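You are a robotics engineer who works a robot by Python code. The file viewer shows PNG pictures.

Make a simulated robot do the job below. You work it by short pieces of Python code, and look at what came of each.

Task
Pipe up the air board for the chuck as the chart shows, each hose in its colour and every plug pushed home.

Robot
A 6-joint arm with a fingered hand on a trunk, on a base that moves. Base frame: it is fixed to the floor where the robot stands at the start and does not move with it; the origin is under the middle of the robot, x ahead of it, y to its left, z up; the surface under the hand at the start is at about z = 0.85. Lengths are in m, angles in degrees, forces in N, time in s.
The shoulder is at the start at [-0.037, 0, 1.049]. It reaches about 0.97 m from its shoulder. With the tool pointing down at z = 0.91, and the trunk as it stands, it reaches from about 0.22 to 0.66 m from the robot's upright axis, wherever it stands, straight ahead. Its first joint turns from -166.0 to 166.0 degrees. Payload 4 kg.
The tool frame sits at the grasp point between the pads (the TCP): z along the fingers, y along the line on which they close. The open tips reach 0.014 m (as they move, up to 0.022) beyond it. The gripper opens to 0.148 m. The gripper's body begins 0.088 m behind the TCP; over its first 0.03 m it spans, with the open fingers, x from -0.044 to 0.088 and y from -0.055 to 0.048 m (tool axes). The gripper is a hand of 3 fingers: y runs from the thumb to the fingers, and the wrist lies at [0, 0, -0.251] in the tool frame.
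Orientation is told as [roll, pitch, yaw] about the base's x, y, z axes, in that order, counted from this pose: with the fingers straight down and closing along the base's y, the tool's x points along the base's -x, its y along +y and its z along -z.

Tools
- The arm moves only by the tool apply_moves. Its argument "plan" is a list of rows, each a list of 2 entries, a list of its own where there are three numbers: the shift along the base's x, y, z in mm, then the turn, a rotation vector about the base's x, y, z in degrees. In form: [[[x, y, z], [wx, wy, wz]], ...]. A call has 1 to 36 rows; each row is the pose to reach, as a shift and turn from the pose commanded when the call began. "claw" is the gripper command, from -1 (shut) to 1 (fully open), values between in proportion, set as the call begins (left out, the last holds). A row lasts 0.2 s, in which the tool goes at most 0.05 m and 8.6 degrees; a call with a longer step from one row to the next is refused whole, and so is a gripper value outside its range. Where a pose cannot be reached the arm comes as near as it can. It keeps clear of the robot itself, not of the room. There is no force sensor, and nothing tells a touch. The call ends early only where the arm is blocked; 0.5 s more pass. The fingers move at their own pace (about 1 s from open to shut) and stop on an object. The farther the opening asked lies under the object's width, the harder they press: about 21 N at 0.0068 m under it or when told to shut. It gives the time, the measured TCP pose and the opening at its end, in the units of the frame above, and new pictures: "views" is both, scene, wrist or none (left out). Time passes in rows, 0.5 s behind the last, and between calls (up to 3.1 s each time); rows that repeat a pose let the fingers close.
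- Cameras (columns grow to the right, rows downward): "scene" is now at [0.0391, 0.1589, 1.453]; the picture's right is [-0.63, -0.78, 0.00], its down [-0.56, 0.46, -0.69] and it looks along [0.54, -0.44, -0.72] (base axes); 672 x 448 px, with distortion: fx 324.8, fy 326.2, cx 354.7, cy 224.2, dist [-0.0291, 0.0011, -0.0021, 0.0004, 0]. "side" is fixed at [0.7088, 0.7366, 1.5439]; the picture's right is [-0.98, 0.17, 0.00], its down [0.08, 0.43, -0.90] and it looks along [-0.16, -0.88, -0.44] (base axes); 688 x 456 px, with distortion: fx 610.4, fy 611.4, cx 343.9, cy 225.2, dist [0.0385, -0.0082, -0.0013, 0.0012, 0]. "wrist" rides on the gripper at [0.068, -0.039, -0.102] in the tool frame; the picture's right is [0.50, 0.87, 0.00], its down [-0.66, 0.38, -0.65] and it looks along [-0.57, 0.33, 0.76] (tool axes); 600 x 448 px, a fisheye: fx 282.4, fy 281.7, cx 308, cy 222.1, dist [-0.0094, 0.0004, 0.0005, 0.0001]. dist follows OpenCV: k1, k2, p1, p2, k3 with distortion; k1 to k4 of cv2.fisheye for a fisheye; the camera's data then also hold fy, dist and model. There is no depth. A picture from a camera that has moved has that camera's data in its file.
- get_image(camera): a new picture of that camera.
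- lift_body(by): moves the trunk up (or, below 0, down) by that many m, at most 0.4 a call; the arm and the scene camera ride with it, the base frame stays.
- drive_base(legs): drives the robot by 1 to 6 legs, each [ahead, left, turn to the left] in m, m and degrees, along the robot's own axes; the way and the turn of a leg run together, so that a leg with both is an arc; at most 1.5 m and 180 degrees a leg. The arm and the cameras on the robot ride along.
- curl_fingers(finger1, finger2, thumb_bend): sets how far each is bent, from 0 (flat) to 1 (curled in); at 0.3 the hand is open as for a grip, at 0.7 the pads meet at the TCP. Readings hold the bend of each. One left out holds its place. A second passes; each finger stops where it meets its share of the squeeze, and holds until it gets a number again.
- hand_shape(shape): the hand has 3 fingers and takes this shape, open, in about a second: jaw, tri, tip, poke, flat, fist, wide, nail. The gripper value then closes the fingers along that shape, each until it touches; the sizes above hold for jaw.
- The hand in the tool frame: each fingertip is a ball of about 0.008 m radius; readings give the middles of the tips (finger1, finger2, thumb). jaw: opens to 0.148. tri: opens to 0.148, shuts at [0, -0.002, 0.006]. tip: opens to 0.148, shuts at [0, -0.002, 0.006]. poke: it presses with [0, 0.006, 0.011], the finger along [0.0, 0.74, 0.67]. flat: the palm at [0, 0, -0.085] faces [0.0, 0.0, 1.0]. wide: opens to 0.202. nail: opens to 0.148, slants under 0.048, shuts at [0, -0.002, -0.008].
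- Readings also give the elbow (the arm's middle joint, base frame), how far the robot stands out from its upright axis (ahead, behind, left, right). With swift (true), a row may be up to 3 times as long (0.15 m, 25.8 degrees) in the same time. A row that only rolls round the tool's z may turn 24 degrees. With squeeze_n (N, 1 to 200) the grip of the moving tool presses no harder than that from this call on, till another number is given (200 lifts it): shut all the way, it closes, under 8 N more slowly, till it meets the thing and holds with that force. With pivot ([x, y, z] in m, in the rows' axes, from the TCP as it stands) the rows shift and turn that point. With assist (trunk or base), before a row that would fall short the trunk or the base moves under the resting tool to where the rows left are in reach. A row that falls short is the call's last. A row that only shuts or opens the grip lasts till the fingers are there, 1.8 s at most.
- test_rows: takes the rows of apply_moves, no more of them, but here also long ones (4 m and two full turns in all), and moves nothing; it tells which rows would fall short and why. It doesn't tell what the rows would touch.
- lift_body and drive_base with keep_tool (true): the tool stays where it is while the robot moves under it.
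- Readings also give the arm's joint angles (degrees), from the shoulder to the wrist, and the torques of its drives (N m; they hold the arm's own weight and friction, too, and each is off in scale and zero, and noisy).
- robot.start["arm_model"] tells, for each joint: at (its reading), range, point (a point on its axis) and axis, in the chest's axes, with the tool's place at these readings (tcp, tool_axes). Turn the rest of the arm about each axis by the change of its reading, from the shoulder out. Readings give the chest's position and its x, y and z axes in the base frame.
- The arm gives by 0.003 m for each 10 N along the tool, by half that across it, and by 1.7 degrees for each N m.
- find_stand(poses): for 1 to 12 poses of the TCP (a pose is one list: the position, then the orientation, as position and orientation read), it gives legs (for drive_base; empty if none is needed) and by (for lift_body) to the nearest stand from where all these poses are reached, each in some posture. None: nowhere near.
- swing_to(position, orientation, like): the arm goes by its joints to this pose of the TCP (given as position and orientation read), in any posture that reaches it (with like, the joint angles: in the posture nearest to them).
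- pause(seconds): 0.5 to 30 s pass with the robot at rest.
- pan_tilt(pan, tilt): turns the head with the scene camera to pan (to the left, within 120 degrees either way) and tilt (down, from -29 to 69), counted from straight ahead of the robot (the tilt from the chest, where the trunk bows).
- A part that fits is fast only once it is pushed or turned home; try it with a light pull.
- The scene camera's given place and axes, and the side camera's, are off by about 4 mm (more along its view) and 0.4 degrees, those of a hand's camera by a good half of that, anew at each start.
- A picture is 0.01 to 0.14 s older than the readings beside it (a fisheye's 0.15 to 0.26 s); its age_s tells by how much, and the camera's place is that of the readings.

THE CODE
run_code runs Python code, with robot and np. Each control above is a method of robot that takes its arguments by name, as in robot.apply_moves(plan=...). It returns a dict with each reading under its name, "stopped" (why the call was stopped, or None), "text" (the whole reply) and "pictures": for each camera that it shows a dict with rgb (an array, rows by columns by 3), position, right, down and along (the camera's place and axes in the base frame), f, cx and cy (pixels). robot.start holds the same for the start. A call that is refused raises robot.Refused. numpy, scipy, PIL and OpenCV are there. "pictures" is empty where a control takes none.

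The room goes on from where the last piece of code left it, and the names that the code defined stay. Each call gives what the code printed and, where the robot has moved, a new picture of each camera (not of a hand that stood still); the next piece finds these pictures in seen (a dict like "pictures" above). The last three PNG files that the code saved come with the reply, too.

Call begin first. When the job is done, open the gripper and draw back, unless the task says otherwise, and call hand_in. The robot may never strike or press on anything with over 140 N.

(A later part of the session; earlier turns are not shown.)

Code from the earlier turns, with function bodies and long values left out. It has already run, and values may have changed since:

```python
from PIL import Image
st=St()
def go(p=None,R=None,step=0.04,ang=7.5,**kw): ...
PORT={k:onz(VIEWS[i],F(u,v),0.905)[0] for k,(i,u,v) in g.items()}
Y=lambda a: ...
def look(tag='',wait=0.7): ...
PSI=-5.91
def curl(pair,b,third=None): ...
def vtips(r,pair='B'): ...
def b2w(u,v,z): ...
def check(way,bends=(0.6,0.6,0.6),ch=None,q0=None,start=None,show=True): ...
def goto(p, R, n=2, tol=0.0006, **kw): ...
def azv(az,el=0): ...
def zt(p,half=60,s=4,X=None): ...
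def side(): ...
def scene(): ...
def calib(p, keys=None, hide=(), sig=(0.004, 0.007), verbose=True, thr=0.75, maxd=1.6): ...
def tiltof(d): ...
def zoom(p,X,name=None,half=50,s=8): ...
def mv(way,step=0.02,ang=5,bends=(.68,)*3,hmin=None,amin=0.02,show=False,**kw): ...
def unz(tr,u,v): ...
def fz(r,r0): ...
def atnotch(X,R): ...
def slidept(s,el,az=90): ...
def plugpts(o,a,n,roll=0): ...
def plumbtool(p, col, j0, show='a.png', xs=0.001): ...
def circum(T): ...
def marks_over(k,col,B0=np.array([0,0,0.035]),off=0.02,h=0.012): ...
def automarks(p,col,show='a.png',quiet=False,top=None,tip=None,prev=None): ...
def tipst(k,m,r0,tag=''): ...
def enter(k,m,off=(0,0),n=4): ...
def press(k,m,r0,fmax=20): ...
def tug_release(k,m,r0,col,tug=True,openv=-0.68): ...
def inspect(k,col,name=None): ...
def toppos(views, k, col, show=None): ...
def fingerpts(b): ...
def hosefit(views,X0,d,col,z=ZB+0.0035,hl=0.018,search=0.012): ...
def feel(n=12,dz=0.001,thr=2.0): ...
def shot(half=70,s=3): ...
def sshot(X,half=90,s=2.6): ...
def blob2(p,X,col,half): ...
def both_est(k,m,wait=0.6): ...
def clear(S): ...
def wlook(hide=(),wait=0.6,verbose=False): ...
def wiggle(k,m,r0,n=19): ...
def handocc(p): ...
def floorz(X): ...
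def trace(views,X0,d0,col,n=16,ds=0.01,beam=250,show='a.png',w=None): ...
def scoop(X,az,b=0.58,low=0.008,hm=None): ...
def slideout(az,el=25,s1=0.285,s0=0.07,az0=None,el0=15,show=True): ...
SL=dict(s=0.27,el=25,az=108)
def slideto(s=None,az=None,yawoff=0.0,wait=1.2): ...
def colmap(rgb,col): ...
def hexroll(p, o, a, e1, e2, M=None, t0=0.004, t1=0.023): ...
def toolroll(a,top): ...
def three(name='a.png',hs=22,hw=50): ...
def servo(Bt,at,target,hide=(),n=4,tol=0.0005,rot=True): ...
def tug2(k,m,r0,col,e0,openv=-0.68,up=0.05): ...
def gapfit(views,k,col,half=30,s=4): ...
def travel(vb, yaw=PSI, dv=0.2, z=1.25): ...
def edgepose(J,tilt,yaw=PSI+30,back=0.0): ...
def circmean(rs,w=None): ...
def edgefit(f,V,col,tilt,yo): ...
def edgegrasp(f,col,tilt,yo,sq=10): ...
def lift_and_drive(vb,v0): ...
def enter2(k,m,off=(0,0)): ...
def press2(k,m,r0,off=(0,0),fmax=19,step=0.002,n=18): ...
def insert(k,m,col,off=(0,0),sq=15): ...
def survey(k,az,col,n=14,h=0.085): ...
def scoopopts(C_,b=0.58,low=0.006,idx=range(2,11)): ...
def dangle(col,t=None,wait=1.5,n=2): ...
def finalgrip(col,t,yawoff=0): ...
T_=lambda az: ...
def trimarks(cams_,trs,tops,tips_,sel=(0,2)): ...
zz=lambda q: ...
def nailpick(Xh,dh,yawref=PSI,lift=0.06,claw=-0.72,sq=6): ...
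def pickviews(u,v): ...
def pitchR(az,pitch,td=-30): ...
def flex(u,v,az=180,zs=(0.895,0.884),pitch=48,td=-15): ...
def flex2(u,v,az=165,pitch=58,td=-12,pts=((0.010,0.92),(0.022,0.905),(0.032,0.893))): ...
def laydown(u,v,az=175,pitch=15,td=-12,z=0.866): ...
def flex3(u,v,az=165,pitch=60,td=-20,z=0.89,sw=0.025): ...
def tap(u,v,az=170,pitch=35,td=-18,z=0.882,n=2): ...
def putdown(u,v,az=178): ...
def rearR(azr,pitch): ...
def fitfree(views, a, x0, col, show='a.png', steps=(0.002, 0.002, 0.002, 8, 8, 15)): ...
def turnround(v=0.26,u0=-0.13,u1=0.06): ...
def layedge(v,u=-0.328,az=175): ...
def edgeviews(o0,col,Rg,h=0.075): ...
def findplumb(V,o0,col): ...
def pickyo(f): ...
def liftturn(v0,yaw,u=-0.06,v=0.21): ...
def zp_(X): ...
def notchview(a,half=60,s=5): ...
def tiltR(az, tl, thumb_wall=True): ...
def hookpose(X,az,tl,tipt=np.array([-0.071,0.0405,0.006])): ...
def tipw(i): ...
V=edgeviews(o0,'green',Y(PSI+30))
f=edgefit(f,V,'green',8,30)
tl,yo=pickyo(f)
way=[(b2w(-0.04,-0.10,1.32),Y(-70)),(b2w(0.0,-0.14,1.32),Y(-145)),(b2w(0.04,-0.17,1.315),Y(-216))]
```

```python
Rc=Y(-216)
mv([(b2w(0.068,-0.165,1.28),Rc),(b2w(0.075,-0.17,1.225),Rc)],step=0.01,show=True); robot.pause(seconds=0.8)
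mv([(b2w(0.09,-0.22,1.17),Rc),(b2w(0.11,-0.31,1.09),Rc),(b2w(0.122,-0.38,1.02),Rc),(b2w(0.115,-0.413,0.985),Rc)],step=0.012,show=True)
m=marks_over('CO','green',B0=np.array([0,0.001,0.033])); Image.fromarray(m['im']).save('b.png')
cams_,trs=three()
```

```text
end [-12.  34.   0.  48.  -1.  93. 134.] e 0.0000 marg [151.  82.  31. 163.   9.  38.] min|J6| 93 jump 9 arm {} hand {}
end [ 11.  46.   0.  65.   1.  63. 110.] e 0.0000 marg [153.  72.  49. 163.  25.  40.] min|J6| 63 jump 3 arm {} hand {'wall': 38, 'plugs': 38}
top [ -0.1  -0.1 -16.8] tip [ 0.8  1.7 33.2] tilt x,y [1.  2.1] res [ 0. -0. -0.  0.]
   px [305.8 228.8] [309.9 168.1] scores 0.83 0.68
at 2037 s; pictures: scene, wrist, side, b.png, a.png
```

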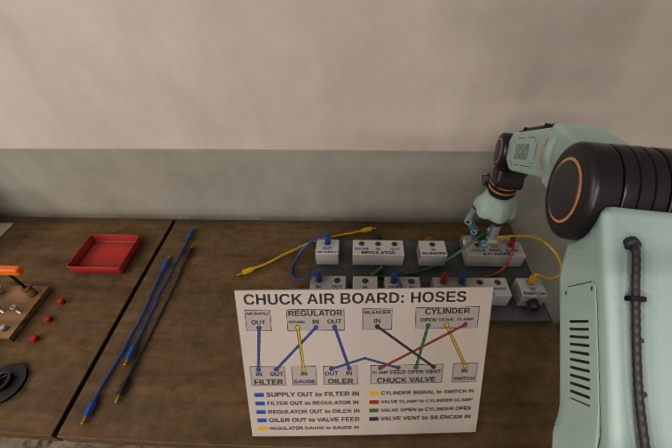

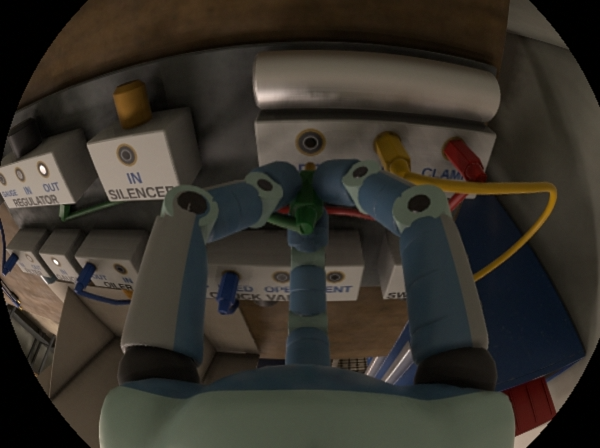

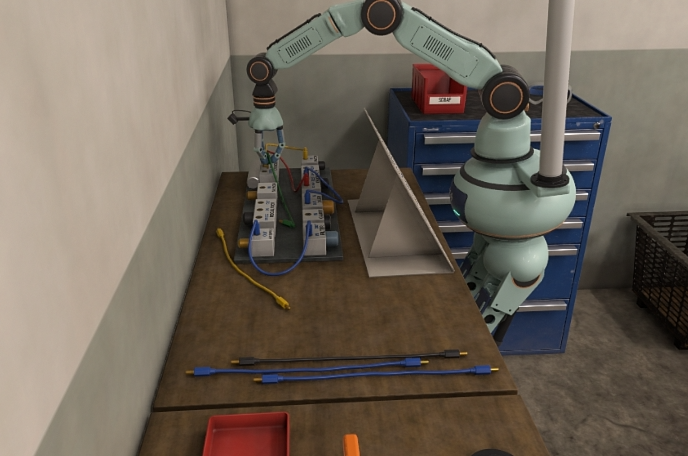

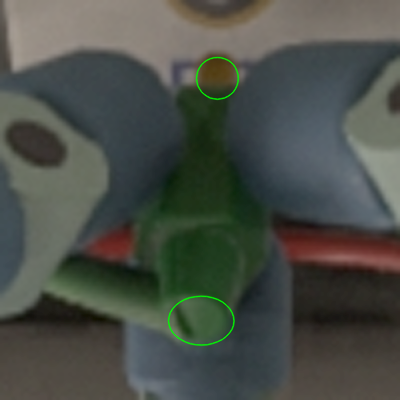

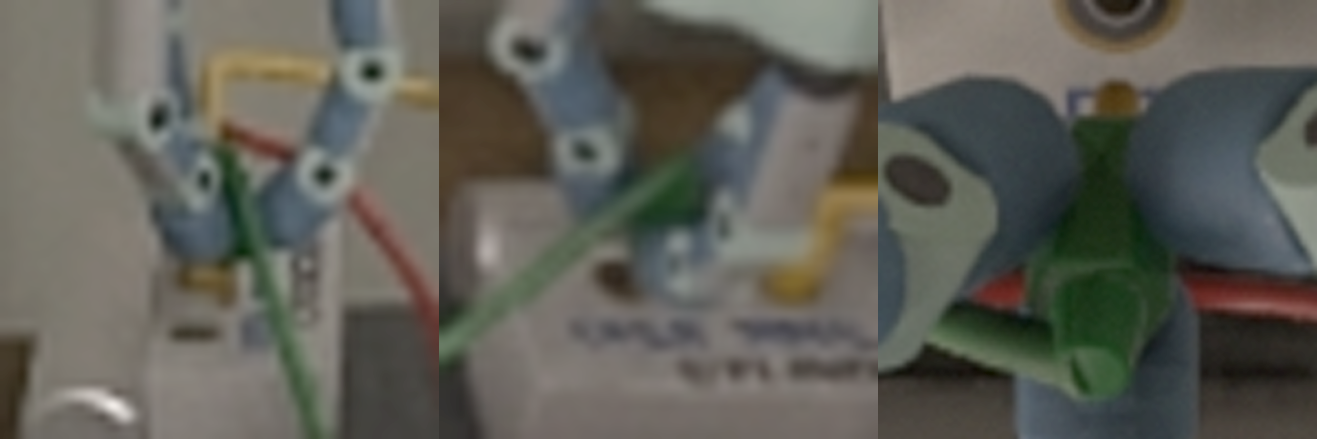

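```python
ok=insert('CO',m,'green')
```

```text
servo [[-11.3, 0.2, 9.8], [-0.4, -0.0, 5.7]] tilt [-0.2 -0.4]
enter [([-0.2, -0.2, -0.9], 0.2), ([0.5, -0.4, -1.4], 0.7), ([-0.3, 0.5, -3.7], 2.1), ([0.1, -0.2, -3.6], 3.2)]
press [(-5.1, 4.9), (-5.7, 3.4), (-7.7, 4.4), (-8.5, 6.9), (-9.7, 9.5), (-10.7, 11.9), (-12.8, 10.4), (-14.7, 11.3), (-14.8, 14.7), (-15.0, 18.6), (-15.2, 22.8)] xy [ 0.6 -0.8] open 0.0095
tug [(-14.8, 9.5), (-14.3, 6.6), (-14.0, 3.1), (-14.3, 0.4), (-14.0, -1.6), (-13.8, -3.4), (-15.5, 19.1)] HELD
CO done
at 2070 s; pictures: scene, wrist, side, a.png
```

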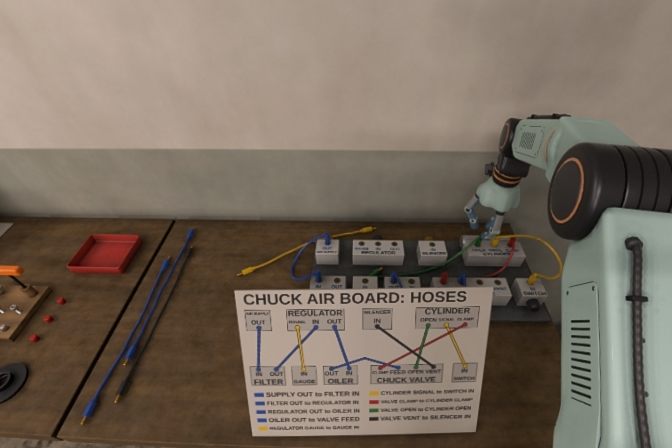

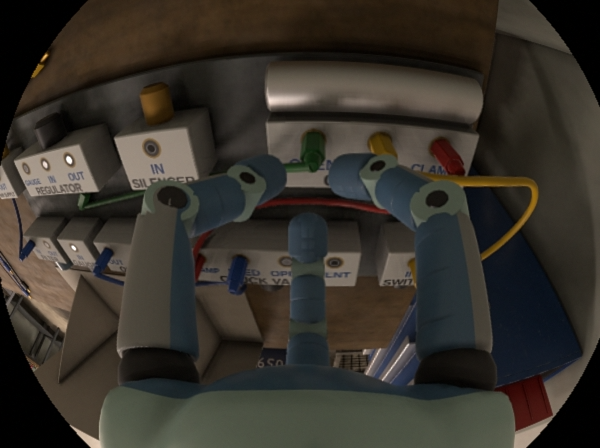

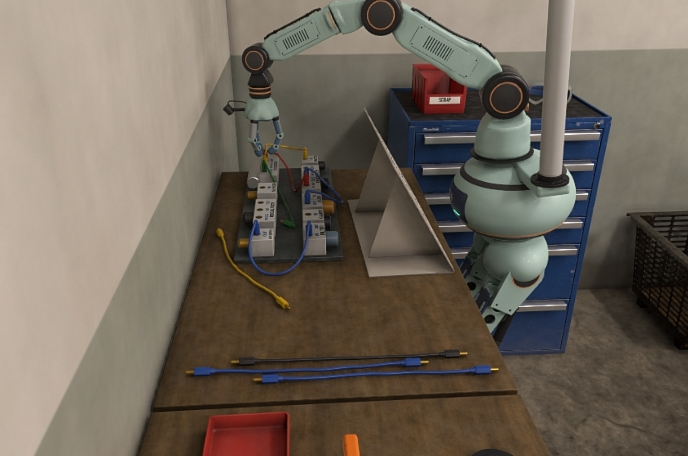

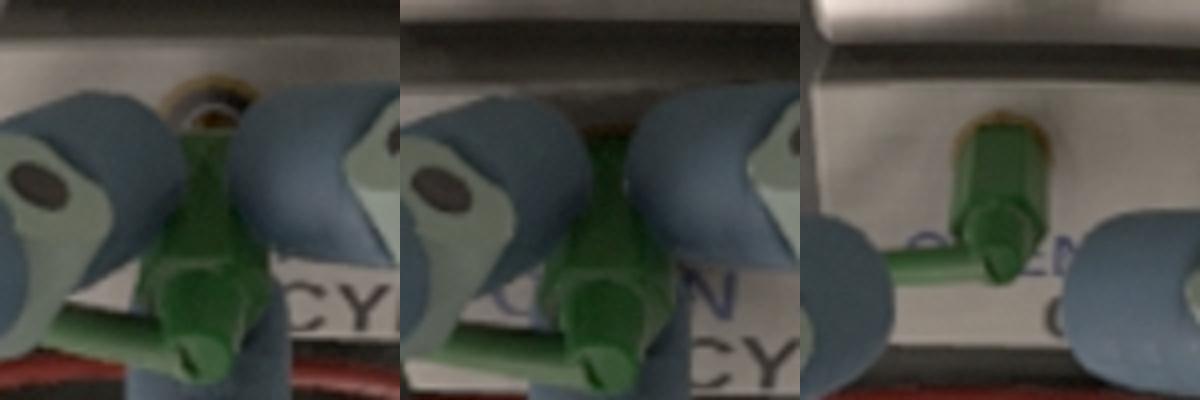

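```python
go(st.p+[0,0,0.02],quiet=True)
C_=survey('CO',105,'green',n=12); scoopopts(C_,b=0.6,low=0.003)
```

```text
trace [(120, -413, 939), (113, -398, 927), (105, -383, 917), (97, -368, 906), (89, -352, 897), (83, -340, 884), (76, -336, 866)] score 1.72
2 [ 113. -398.  927.] az 117 {'blocks': 1, 'plugs': 4}
3 [ 109. -391.  923.] az 118 {'blocks': -4, 'plugs': 11}
4 [ 105. -383.  917.] az 118 {'blocks': -10, 'plugs': 18}
5 [ 101. -376.  911.] az 118 {'blocks': -9, 'plugs': 25}
6 [  97. -368.  906.] az 118 {'blocks': -5}
7 [  93. -360.  902.] az 115 {'blocks': 3}
8 [  89. -352.  897.] az 112 {'blocks': 11, 'bench': 27}
9 [  86. -344.  892.] az 117 {'blocks': 4, 'bench': 22}
10 [  83. -340.  884.] az 133 {'blocks': -10, 'bench': 13, 'plugs': 19}
at 2076 s; pictures: scene, wrist, side, a.png
```

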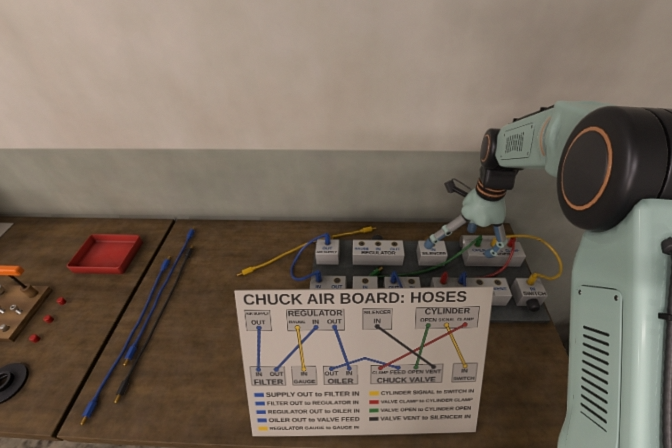

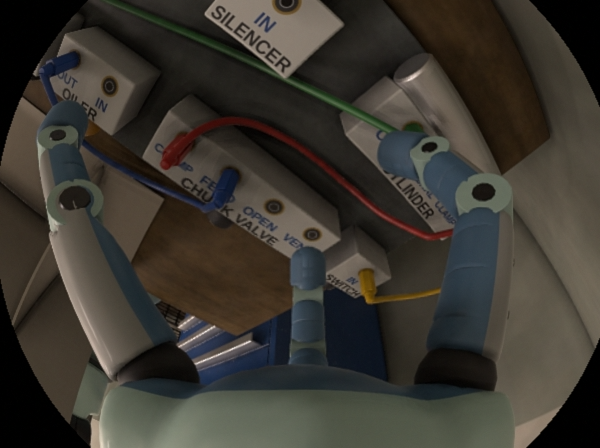

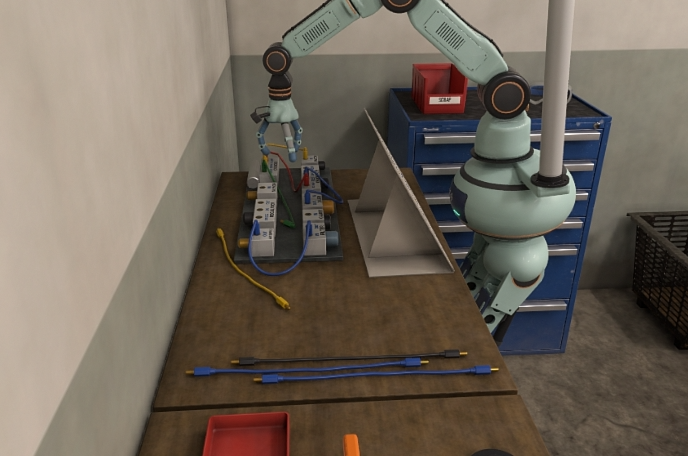

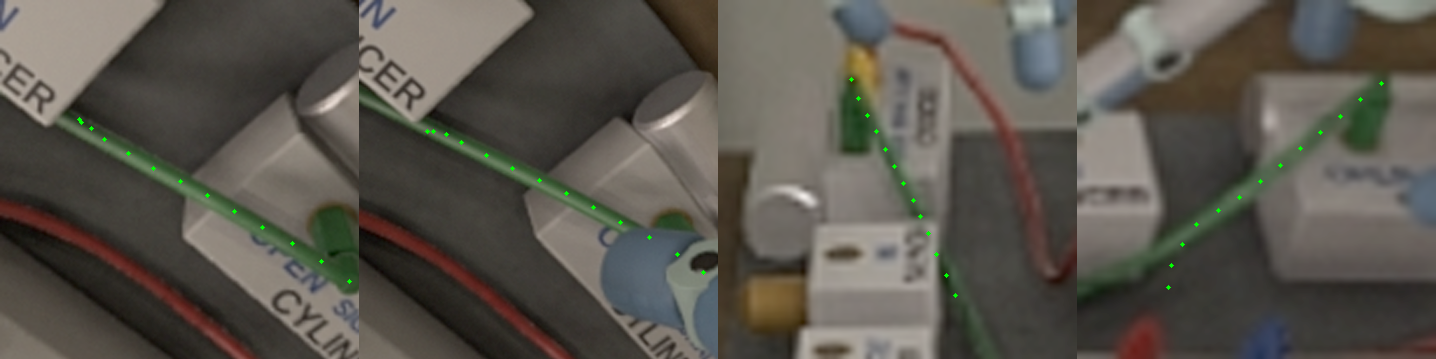

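```python
def scoop2(X,az,b=0.6,low=0.004,hm=None,lift=True):
    curl('A',b,0.0); Rs=T_(az); p_=atnotch(X-[0,0,low],Rs)
    mv([(p_+[0,0,0.06],Rs)],bends=(b,b,0.3),step=0.02,ang=7); goto(p_+[0,0,0.06],Rs,n=1)
    mv([(st.p-[0,0,0.06],st.R)],bends=(b,b,0.3),step=0.01,show=True,hmin=hm); a=look(wait=0.5); ims=[notchview(a,60,3.5)]
    curl('A',0.71); a=look(wait=0.5); ims.append(notchview(a,60,3.5)); T=vtips(st.r,'A'); print(st.r['bend'],T.tolist()); ok=T[0][0]-T[1][0]<16.3
    if ok and lift: go(st.p+[0,0,low+0.012]+0.008*azv(az+PSI),step=0.008,quiet=True); a=look(wait=0.5); ims.append(notchview(a,60,3.5))
    Image.fromarray(np.hstack(ims)).save('a.png'); print('closed' if ok else 'NOT CLOSED'); return ok
ok=scoop2(b2w(0.0895,-0.353,0.898),114,low=0.005)
```

```text
end [ 5. 48.  0. 78.  1. 48. 62.] e 0.0000 marg [159.  70.  69. 163.  64. 110.] min|J6| 48 jump 3 arm {} hand {'blocks': 9, 'bench': 27}
[0.7, 0.7, 0.0] [[6.8, 3.0, 6.1], [-6.8, 3.3, 4.9], [0.1, -111.9, -14.8]]
closed
at 2085 s; pictures: scene, wrist, side, a.png
```

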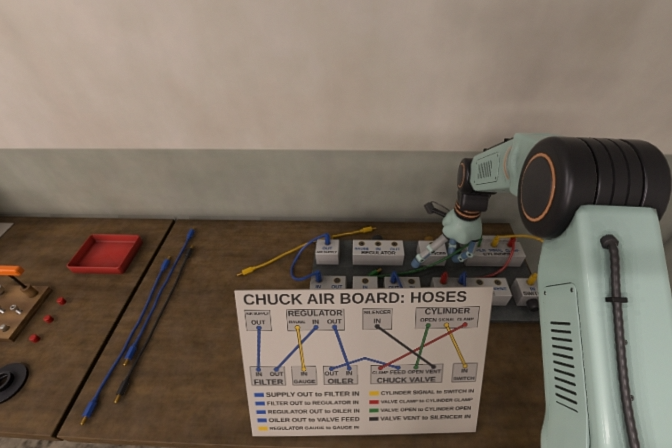

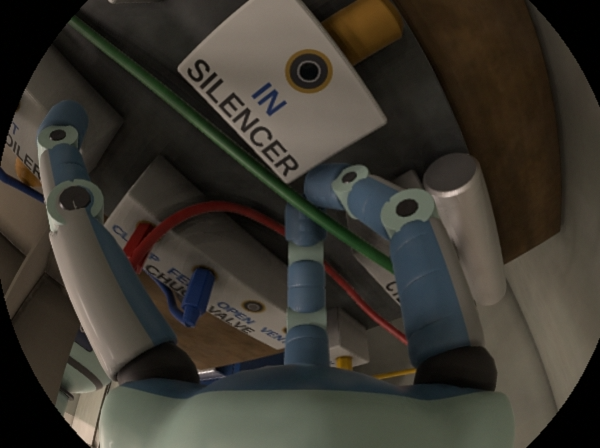

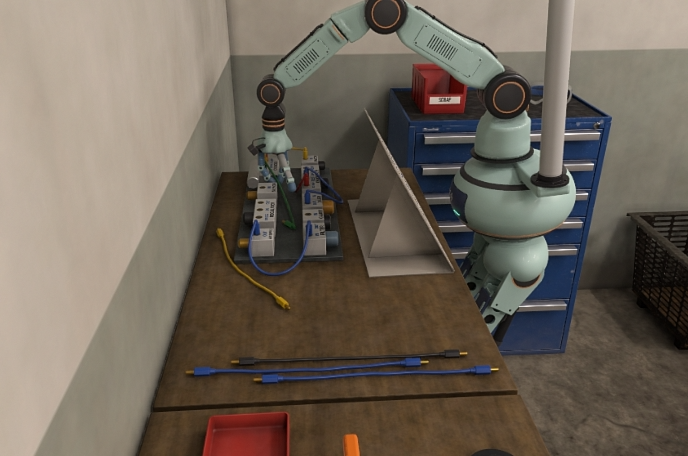

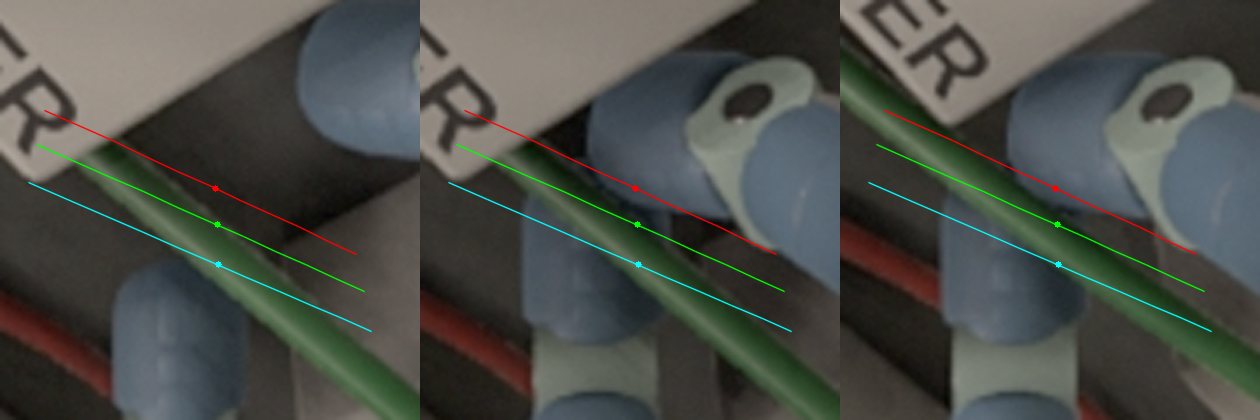

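```python
J1=PORT['CO']+[0,0,0.0345]
go(st.p+[0,0,0.035],step=0.008,quiet=True)
slideout(105,30,0.28,s0=0.08,az0=113); SL.update(s=0.28,el=30,az=105)
slideto(0.288,wait=0.5)
t,ro=dangle('green',[0,-0.028,-0.016])
```

```text
end [-12.  32.   0.  76.  -1.  67.  89.] e 0.0000 marg [152.  76.  67. 163.  48.  83.] min|J6| 55 jump 3 arm {} hand {'blocks': 38}
top in tool [  0.3 -26.7 -18.2] roll 57 score 1650
  flats at 54 q 0.37
top in tool [  0.3 -26.6 -18.2] roll 58 score 1653
  flats at 54 q 0.35
at 2097 s; pictures: scene, wrist, side, a.png
```

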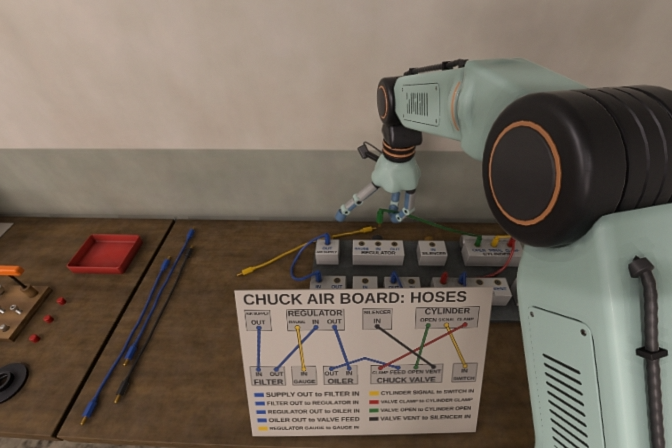

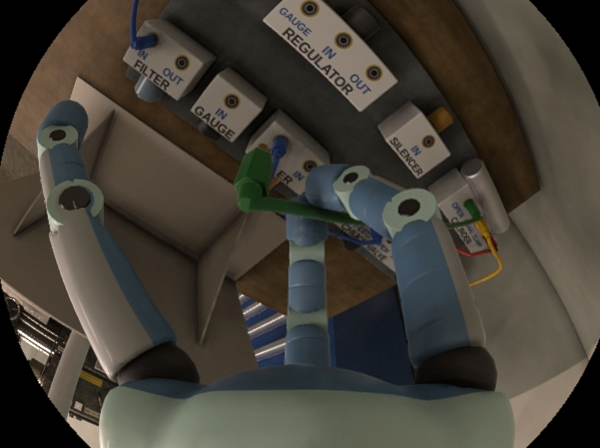

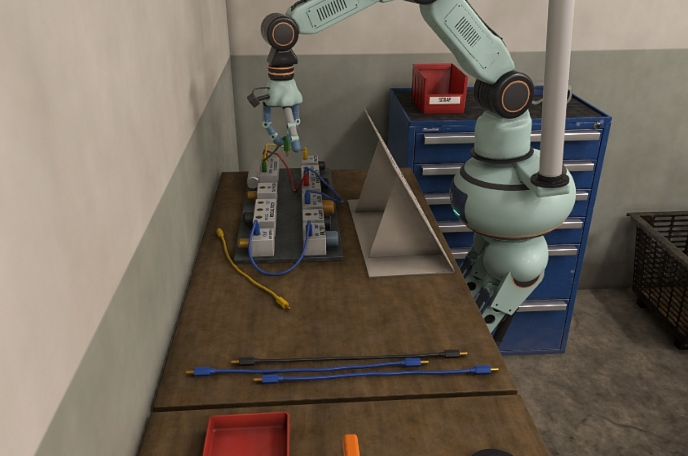

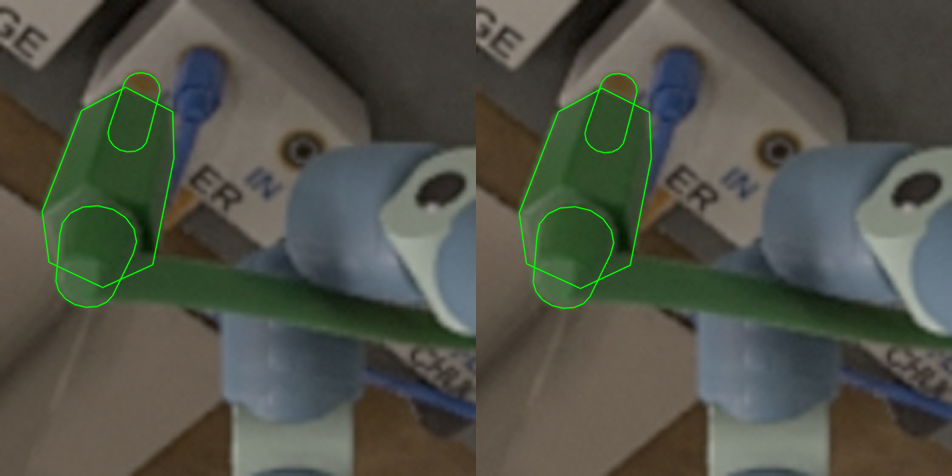

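```python
R_=T_(81); check([(atnotch(slidept(0.305,30,87),R_),R_)],bends=(.7,.7,.3))
slideto(0.29,az=87,yawoff=-6,wait=0.5)
t,ro=dangle('green',[0,-0.025,-0.017])
```

```text
end [-13.  49.   0.  42.  -1.  84. 114.] e 0.0000 marg [151.  69.  40. 163.  31.  58.] min|J6| 71 jump 11 arm {'wall': 67} hand {'wall': 31}
top in tool [ -1.4 -23.8 -21.5] roll 47 score 1513
  flats at 28 q 0.42
top in tool [ -1.4 -23.8 -21.6] roll 47 score 1507
  flats at 28 q 0.43
at 2107 s; pictures: scene, wrist, side, a.png
```

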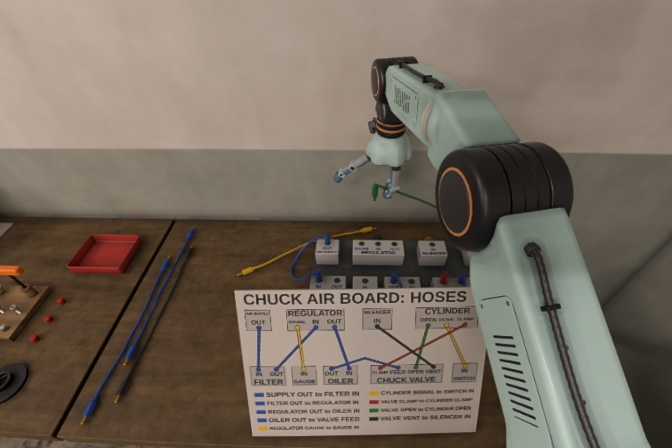

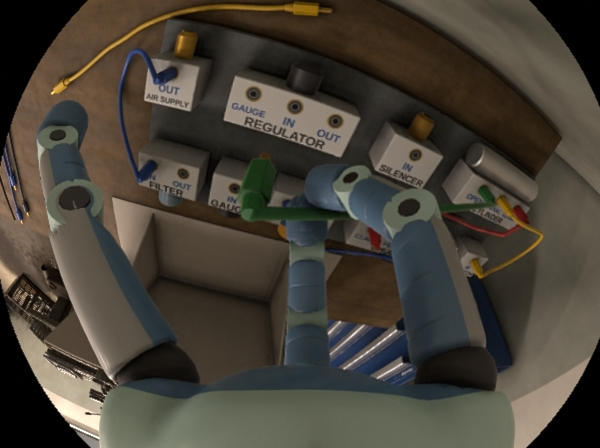

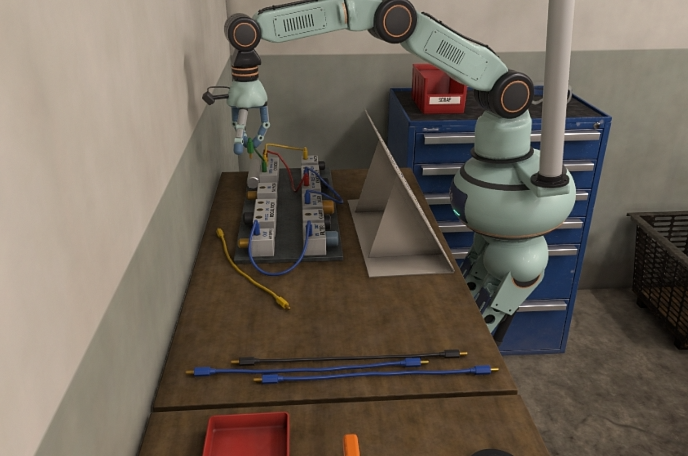

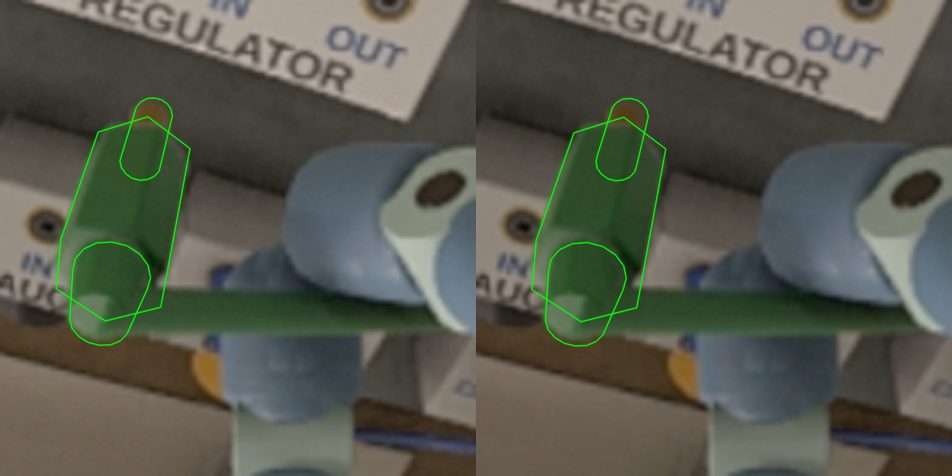

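```python
slideto(0.297,yawoff=-5,wait=0.5); t,ro=dangle('green',[0,-0.017,-0.016],n=1)
m=finalgrip('green',t,yawoff=-5)
print(m and (m['ok'],m['A'].round(4),m['B'].round(4),m['a'].round(3)))
```

```text
top in tool [ -1.4 -15.3 -18.7] roll 26 score 1477
  flats at 32 q 0.33
top in tool [ -0.7 -11.5 -16.6] roll 22 score 1175
(38, 0.5724639429669058) {'s': np.float64(0.3008557896872176), 'el': 30, 'az': 87}
[[6.2, 4.9, 4.9], [-7.0, 6.6, 5.8], [0.4, -16.4, 7.7]]
[[4.6, 5.1, 5.2], [-7.2, 8.1, 5.9], [0.4, -15.8, 8.0]] 0.0023
top [ -3.4  -4.2 -15.3] tip [-2.3 -2.1 34.6] tilt x,y [1.2 2.4] res [-0.  -0.4 -1.   0.1]
   px [293.5 227.9] [301.2 168. ] scores 0.83 0.61
(np.True_, array([-0.0034, -0.0042, -0.0153]), array([-0.0023, -0.0021,  0.0346]), array([0.021, 0.041, 0.999]))
at 2120 s; pictures: scene, wrist, side, a.png
```

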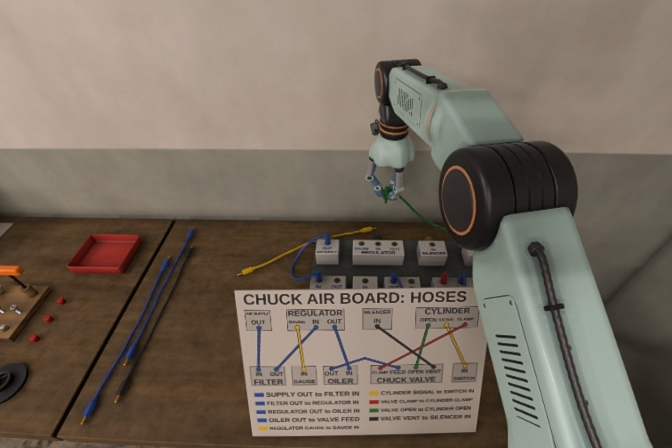

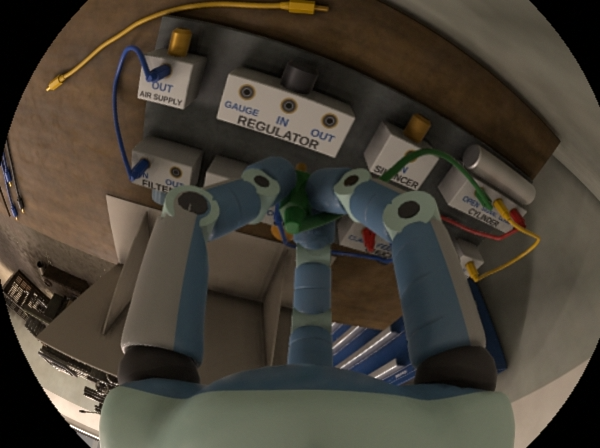

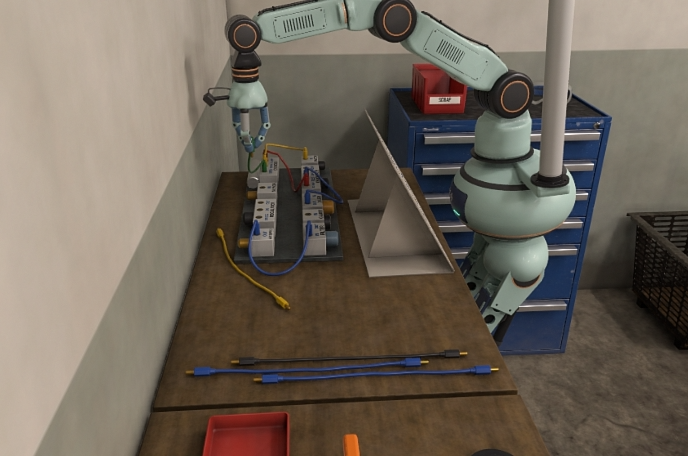

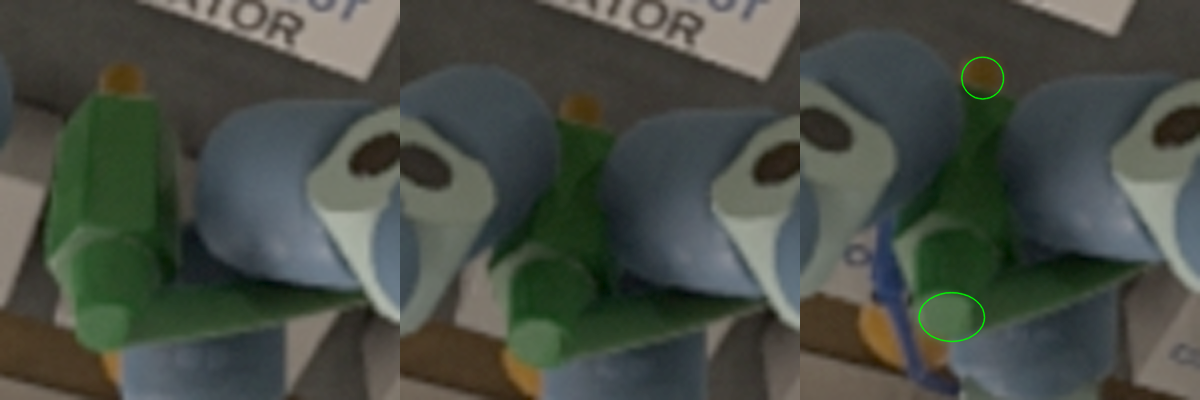

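```python
def resettle(col,ds=0.0):
    curl('A',0.71,0.58); a=slideto(SL['s']+ds,yawoff=0,wait=0.8); ims=[zt(a,50,4)]
    curl('A',None,0.70); a=look(wait=0.5); ims.append(zt(a,50,4)); print(vtips(st.r,'A').tolist())
    if ds: slideto(SL['s']-ds,wait=0.5)
    go(claw=-1,squeeze_n=6,quiet=True); robot.pause(seconds=0.5); go(claw=-1,squeeze_n=10,quiet=True); a=look(wait=0.7); print(vtips(st.r,'A').tolist(),st.r['opening'])
    m=automarks(a,col,show=None); Image.fromarray(np.hstack(ims+[m['im']])).save('a.png'); return m
m=resettle('green',0.008)
```

```text
[[6.9, 4.8, 5.5], [-8.9, 8.7, 7.5], [0.1, -15.4, 8.1]]
[[6.0, 1.8, 5.0], [-10.1, 11.7, 8.5], [-0.8, -10.4, 6.9]] 0.0
code73:23: RuntimeWarning: invalid value encountered in divide
  G=grid(u1,14,14,0.5) if prev is None else grid(prev['tip'],3,3,0.5); s2=sc2(G); G2=grid(G[s2.argmax()],1.5,1.5,0.1); s2=sc2(G2); w=np.clip(s2-0.9*s2.max(),0,None); tip=(G2*w[:,None]).sum(0)/w.sum()
Traceback (most recent call last):
  File "code223", line 8, in <module>
    m=resettle('green',0.008)
  File "code223", line 7, in resettle
    m=automarks(a,col,show=None); Image.fromarray(np.hstack(ims+[m['im']])).save('a.png'); return m
  File "code73", line 25, in automarks
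    A,B,a_=handmarks(p,top,tip,L=0.0500,cen=c); print('   px',top.round(1),tip.round(1),'scores %.2f %.2f'%(s1.max(),s2.max()))
           ~~~~~~~~~^^^^^^^^^^^^^^^^^^^^^^^^^^
  File "code61", line 11, in handmarks
    s=least_squares(f,[0.118,0.16]); A=CTp+s.x[0]*r1; B=CTp+s.x[1]*r2; a=unit(B-A)
ValueError: Residuals are not finite in the initial point.
at 2130 s; pictures: scene, wrist, side
```

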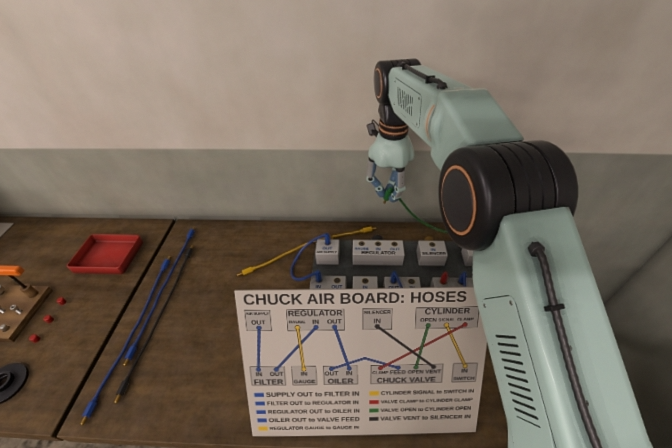

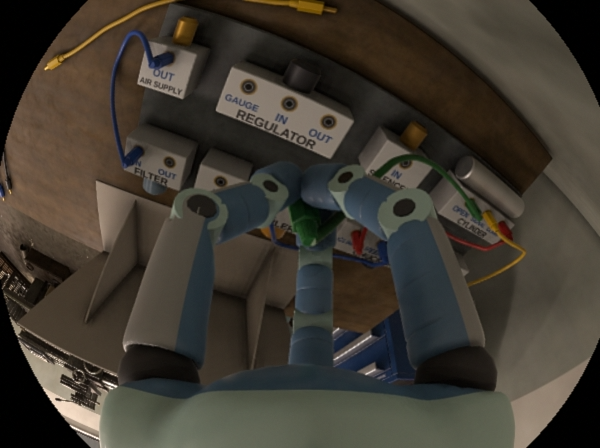

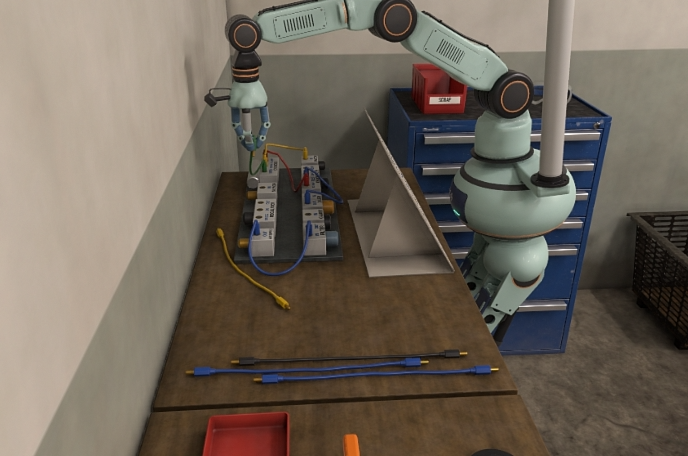

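```python
a=look(wait=0.5); ims=[zt(a,50,4)]
curl('A',None,0.5); print(vtips(st.r,'A').tolist())
curl('A',0.71); a=look(wait=0.8); print(vtips(st.r,'A').tolist(),st.r['bend']); ims.append(zt(a,50,4)); ims.append(notchview(a,50,4))
Image.fromarray(np.hstack(ims)).save('a.png'); print(SL)
```

```text
[[4.2, -1.8, 3.9], [-10.5, 9.1, 8.1], [-1.1, -22.7, 6.7]]
[[8.2, 2.6, 5.6], [-5.5, -2.1, 4.5], [-0.3, -45.1, 5.9]] [0.7, 0.72, 0.5]
{'s': np.float64(0.2828557896872176), 'el': 30, 'az': 87}
at 2134 s; pictures: scene, wrist, side, a.png
```

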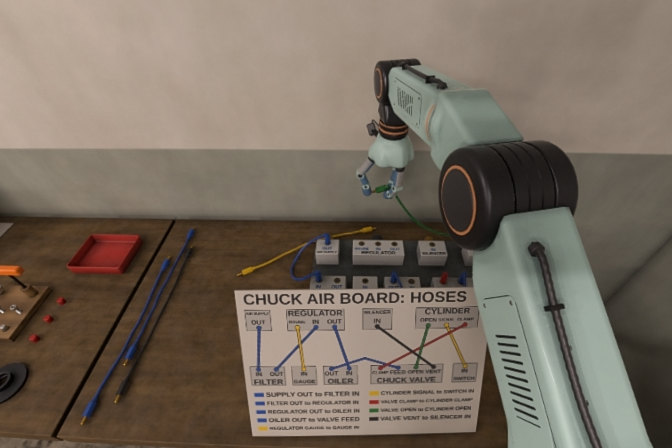

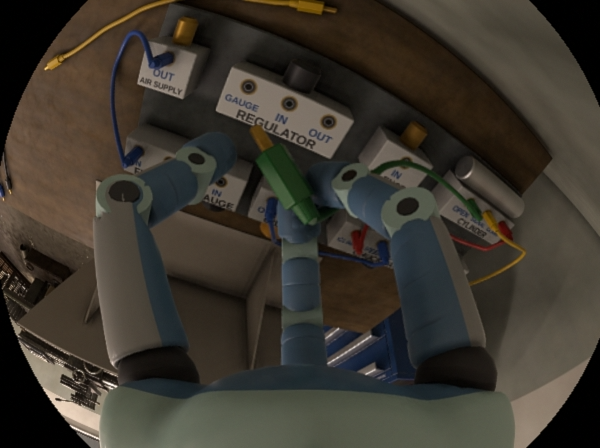

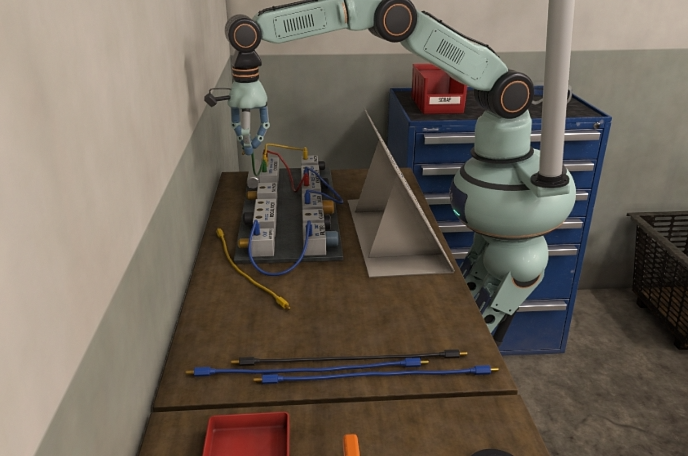

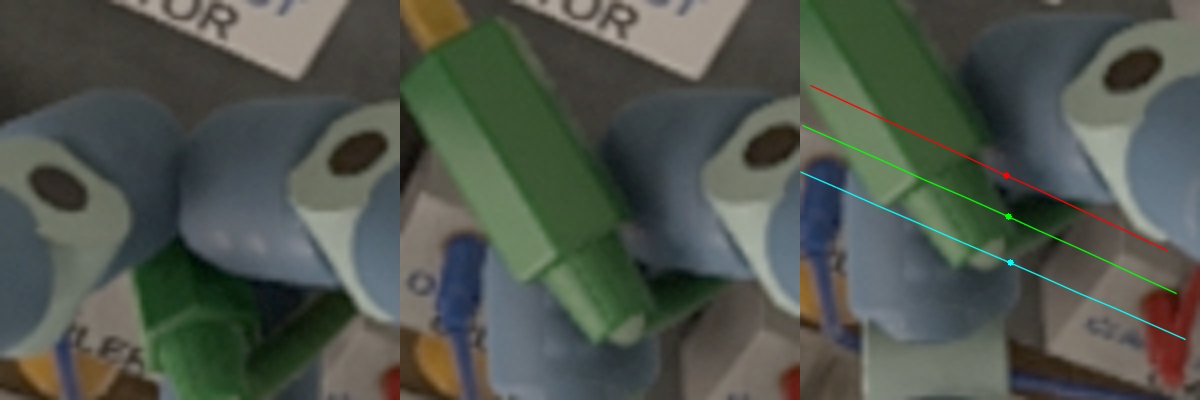

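```python
curl('A',None,0.2)
SL['el']=6; a=slideto(0.285,az=92,wait=1.0); ims=[zt(a,60,3.3)]
a=slideto(0.265,wait=1.0); ims.append(zt(a,60,3.3))
c_=calib(scene(),sig=(0.005,0.01),thr=0.6,verbose=False); ims.append(zoom(c_,st.p,half=30,s=6.6)[0])
Image.fromarray(np.hstack([i[:396] for i in ims])).save('a.png')
```

```text
at 2150 s; pictures: scene, wrist, side, a.png
```

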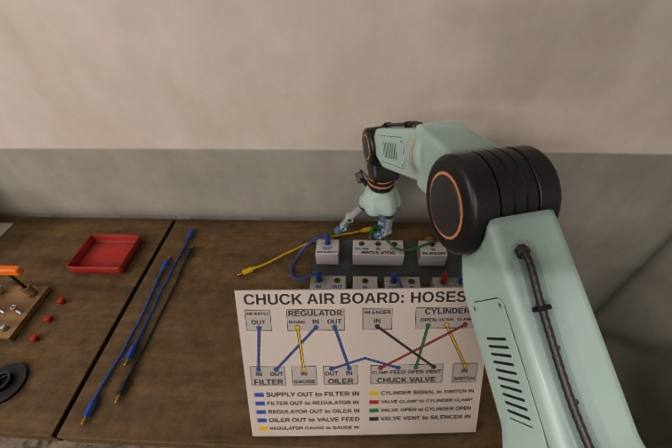

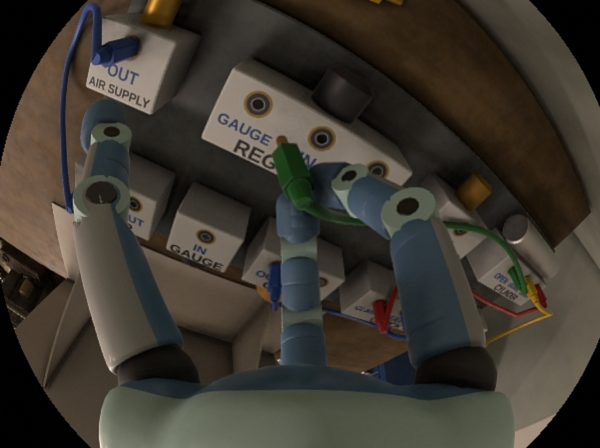

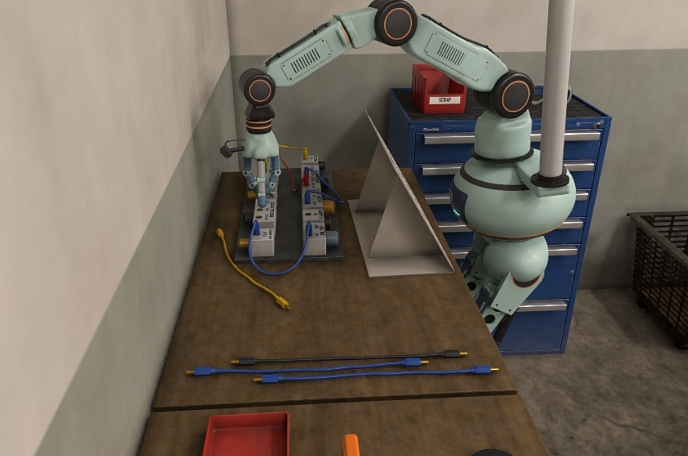

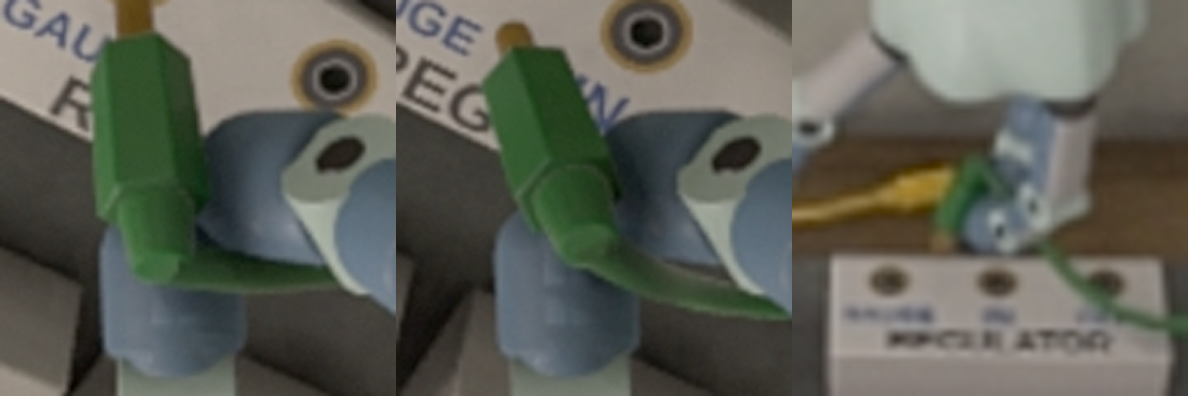

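```python
st.r=robot.curl_fingers(finger1=0.695,finger2=0.68); st.r=robot.pause(seconds=0.5); print(vtips(st.r,'A').tolist(),st.r['bend'])
curl('A',0.705); st.r=robot.pause(seconds=0.5); print(vtips(st.r,'A').tolist(),st.r['bend'])
a=look(wait=0.5); ims=[zt(a,60,3.3)]
SL['el']=4; a=slideto(0.245,wait=1.0); ims.append(zt(a,60,3.3))
c_=calib(scene(),sig=(0.005,0.01),thr=0.6,verbose=False); ims.append(zoom(c_,st.p,half=30,s=6.6)[0])
Image.fromarray(np.hstack([i[:396] for i in ims])).save('a.png')
```

```text
[[8.0, 5.3, 5.9], [-9.5, 5.6, 6.4], [0.2, -100.0, -2.9]] [0.69, 0.69, 0.22]
[[7.2, 4.5, 5.7], [-7.3, 2.9, 6.2], [0.2, -100.0, -2.9]] [0.7, 0.7, 0.22]
at 2157 s; pictures: scene, wrist, side, a.png
```

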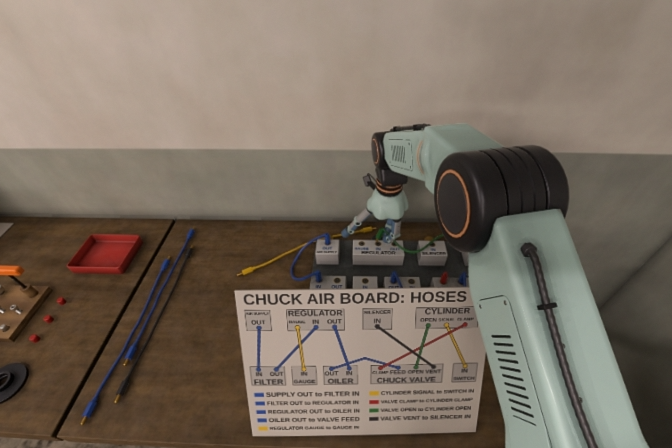

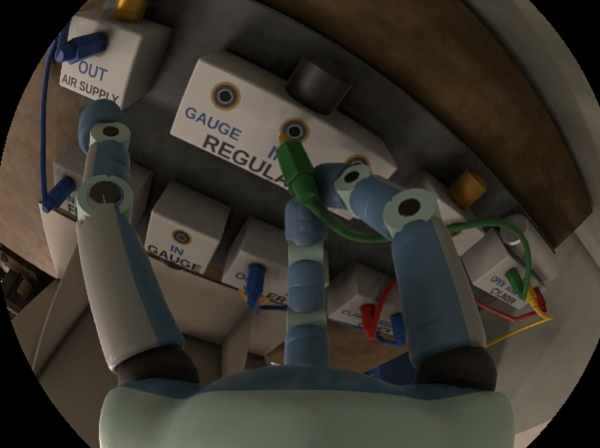

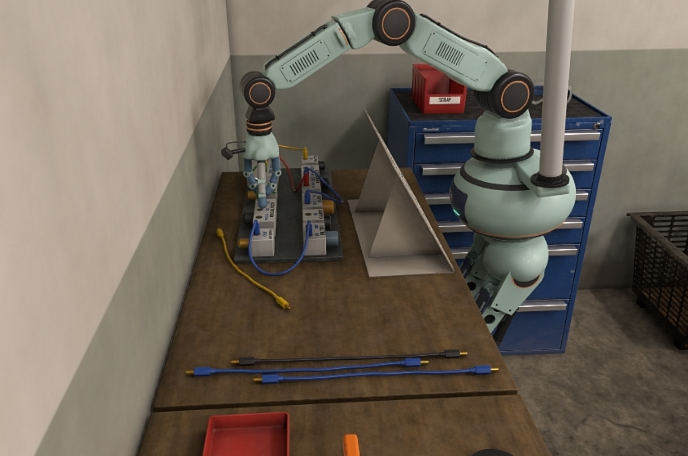

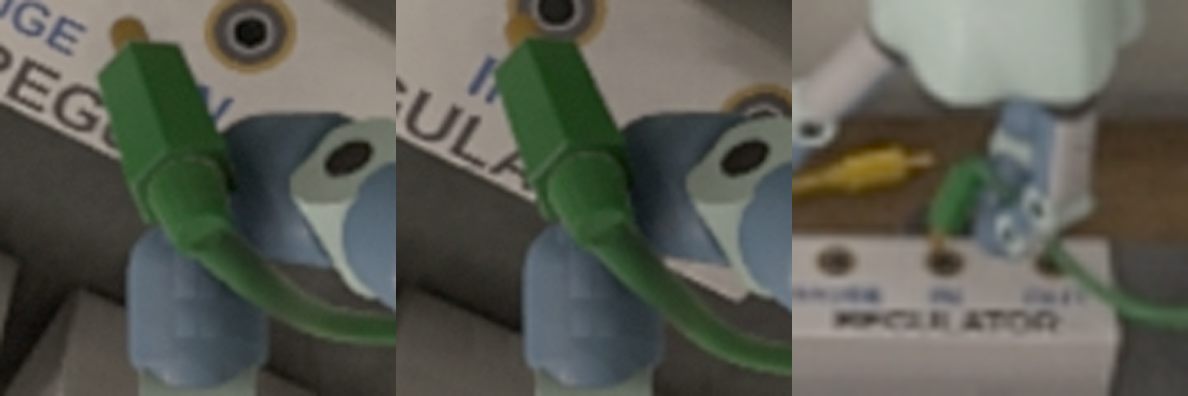

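```python
SL['el']=9; a=slideto(0.288,wait=1.0); ims=[zt(a,60,3.3)]
c_=calib(scene(),sig=(0.005,0.01),thr=0.6,verbose=False); s_=side(); ims.append(zoom(c_,st.p,half=30,s=6.6)[0]); ims.append(zoom(s_,st.p,half=30,s=6.6)[0])
Image.fromarray(np.hstack([i[:396] for i in ims])).save('b.png')
t,ro=dangle('green',[0,-0.012,-0.014],n=1)
```

```text
top in tool [  0.6 -14.7 -10. ] roll 38 score 1375
  flats at 12 q 0.36
at 2165 s; pictures: scene, wrist, side, b.png, a.png
```

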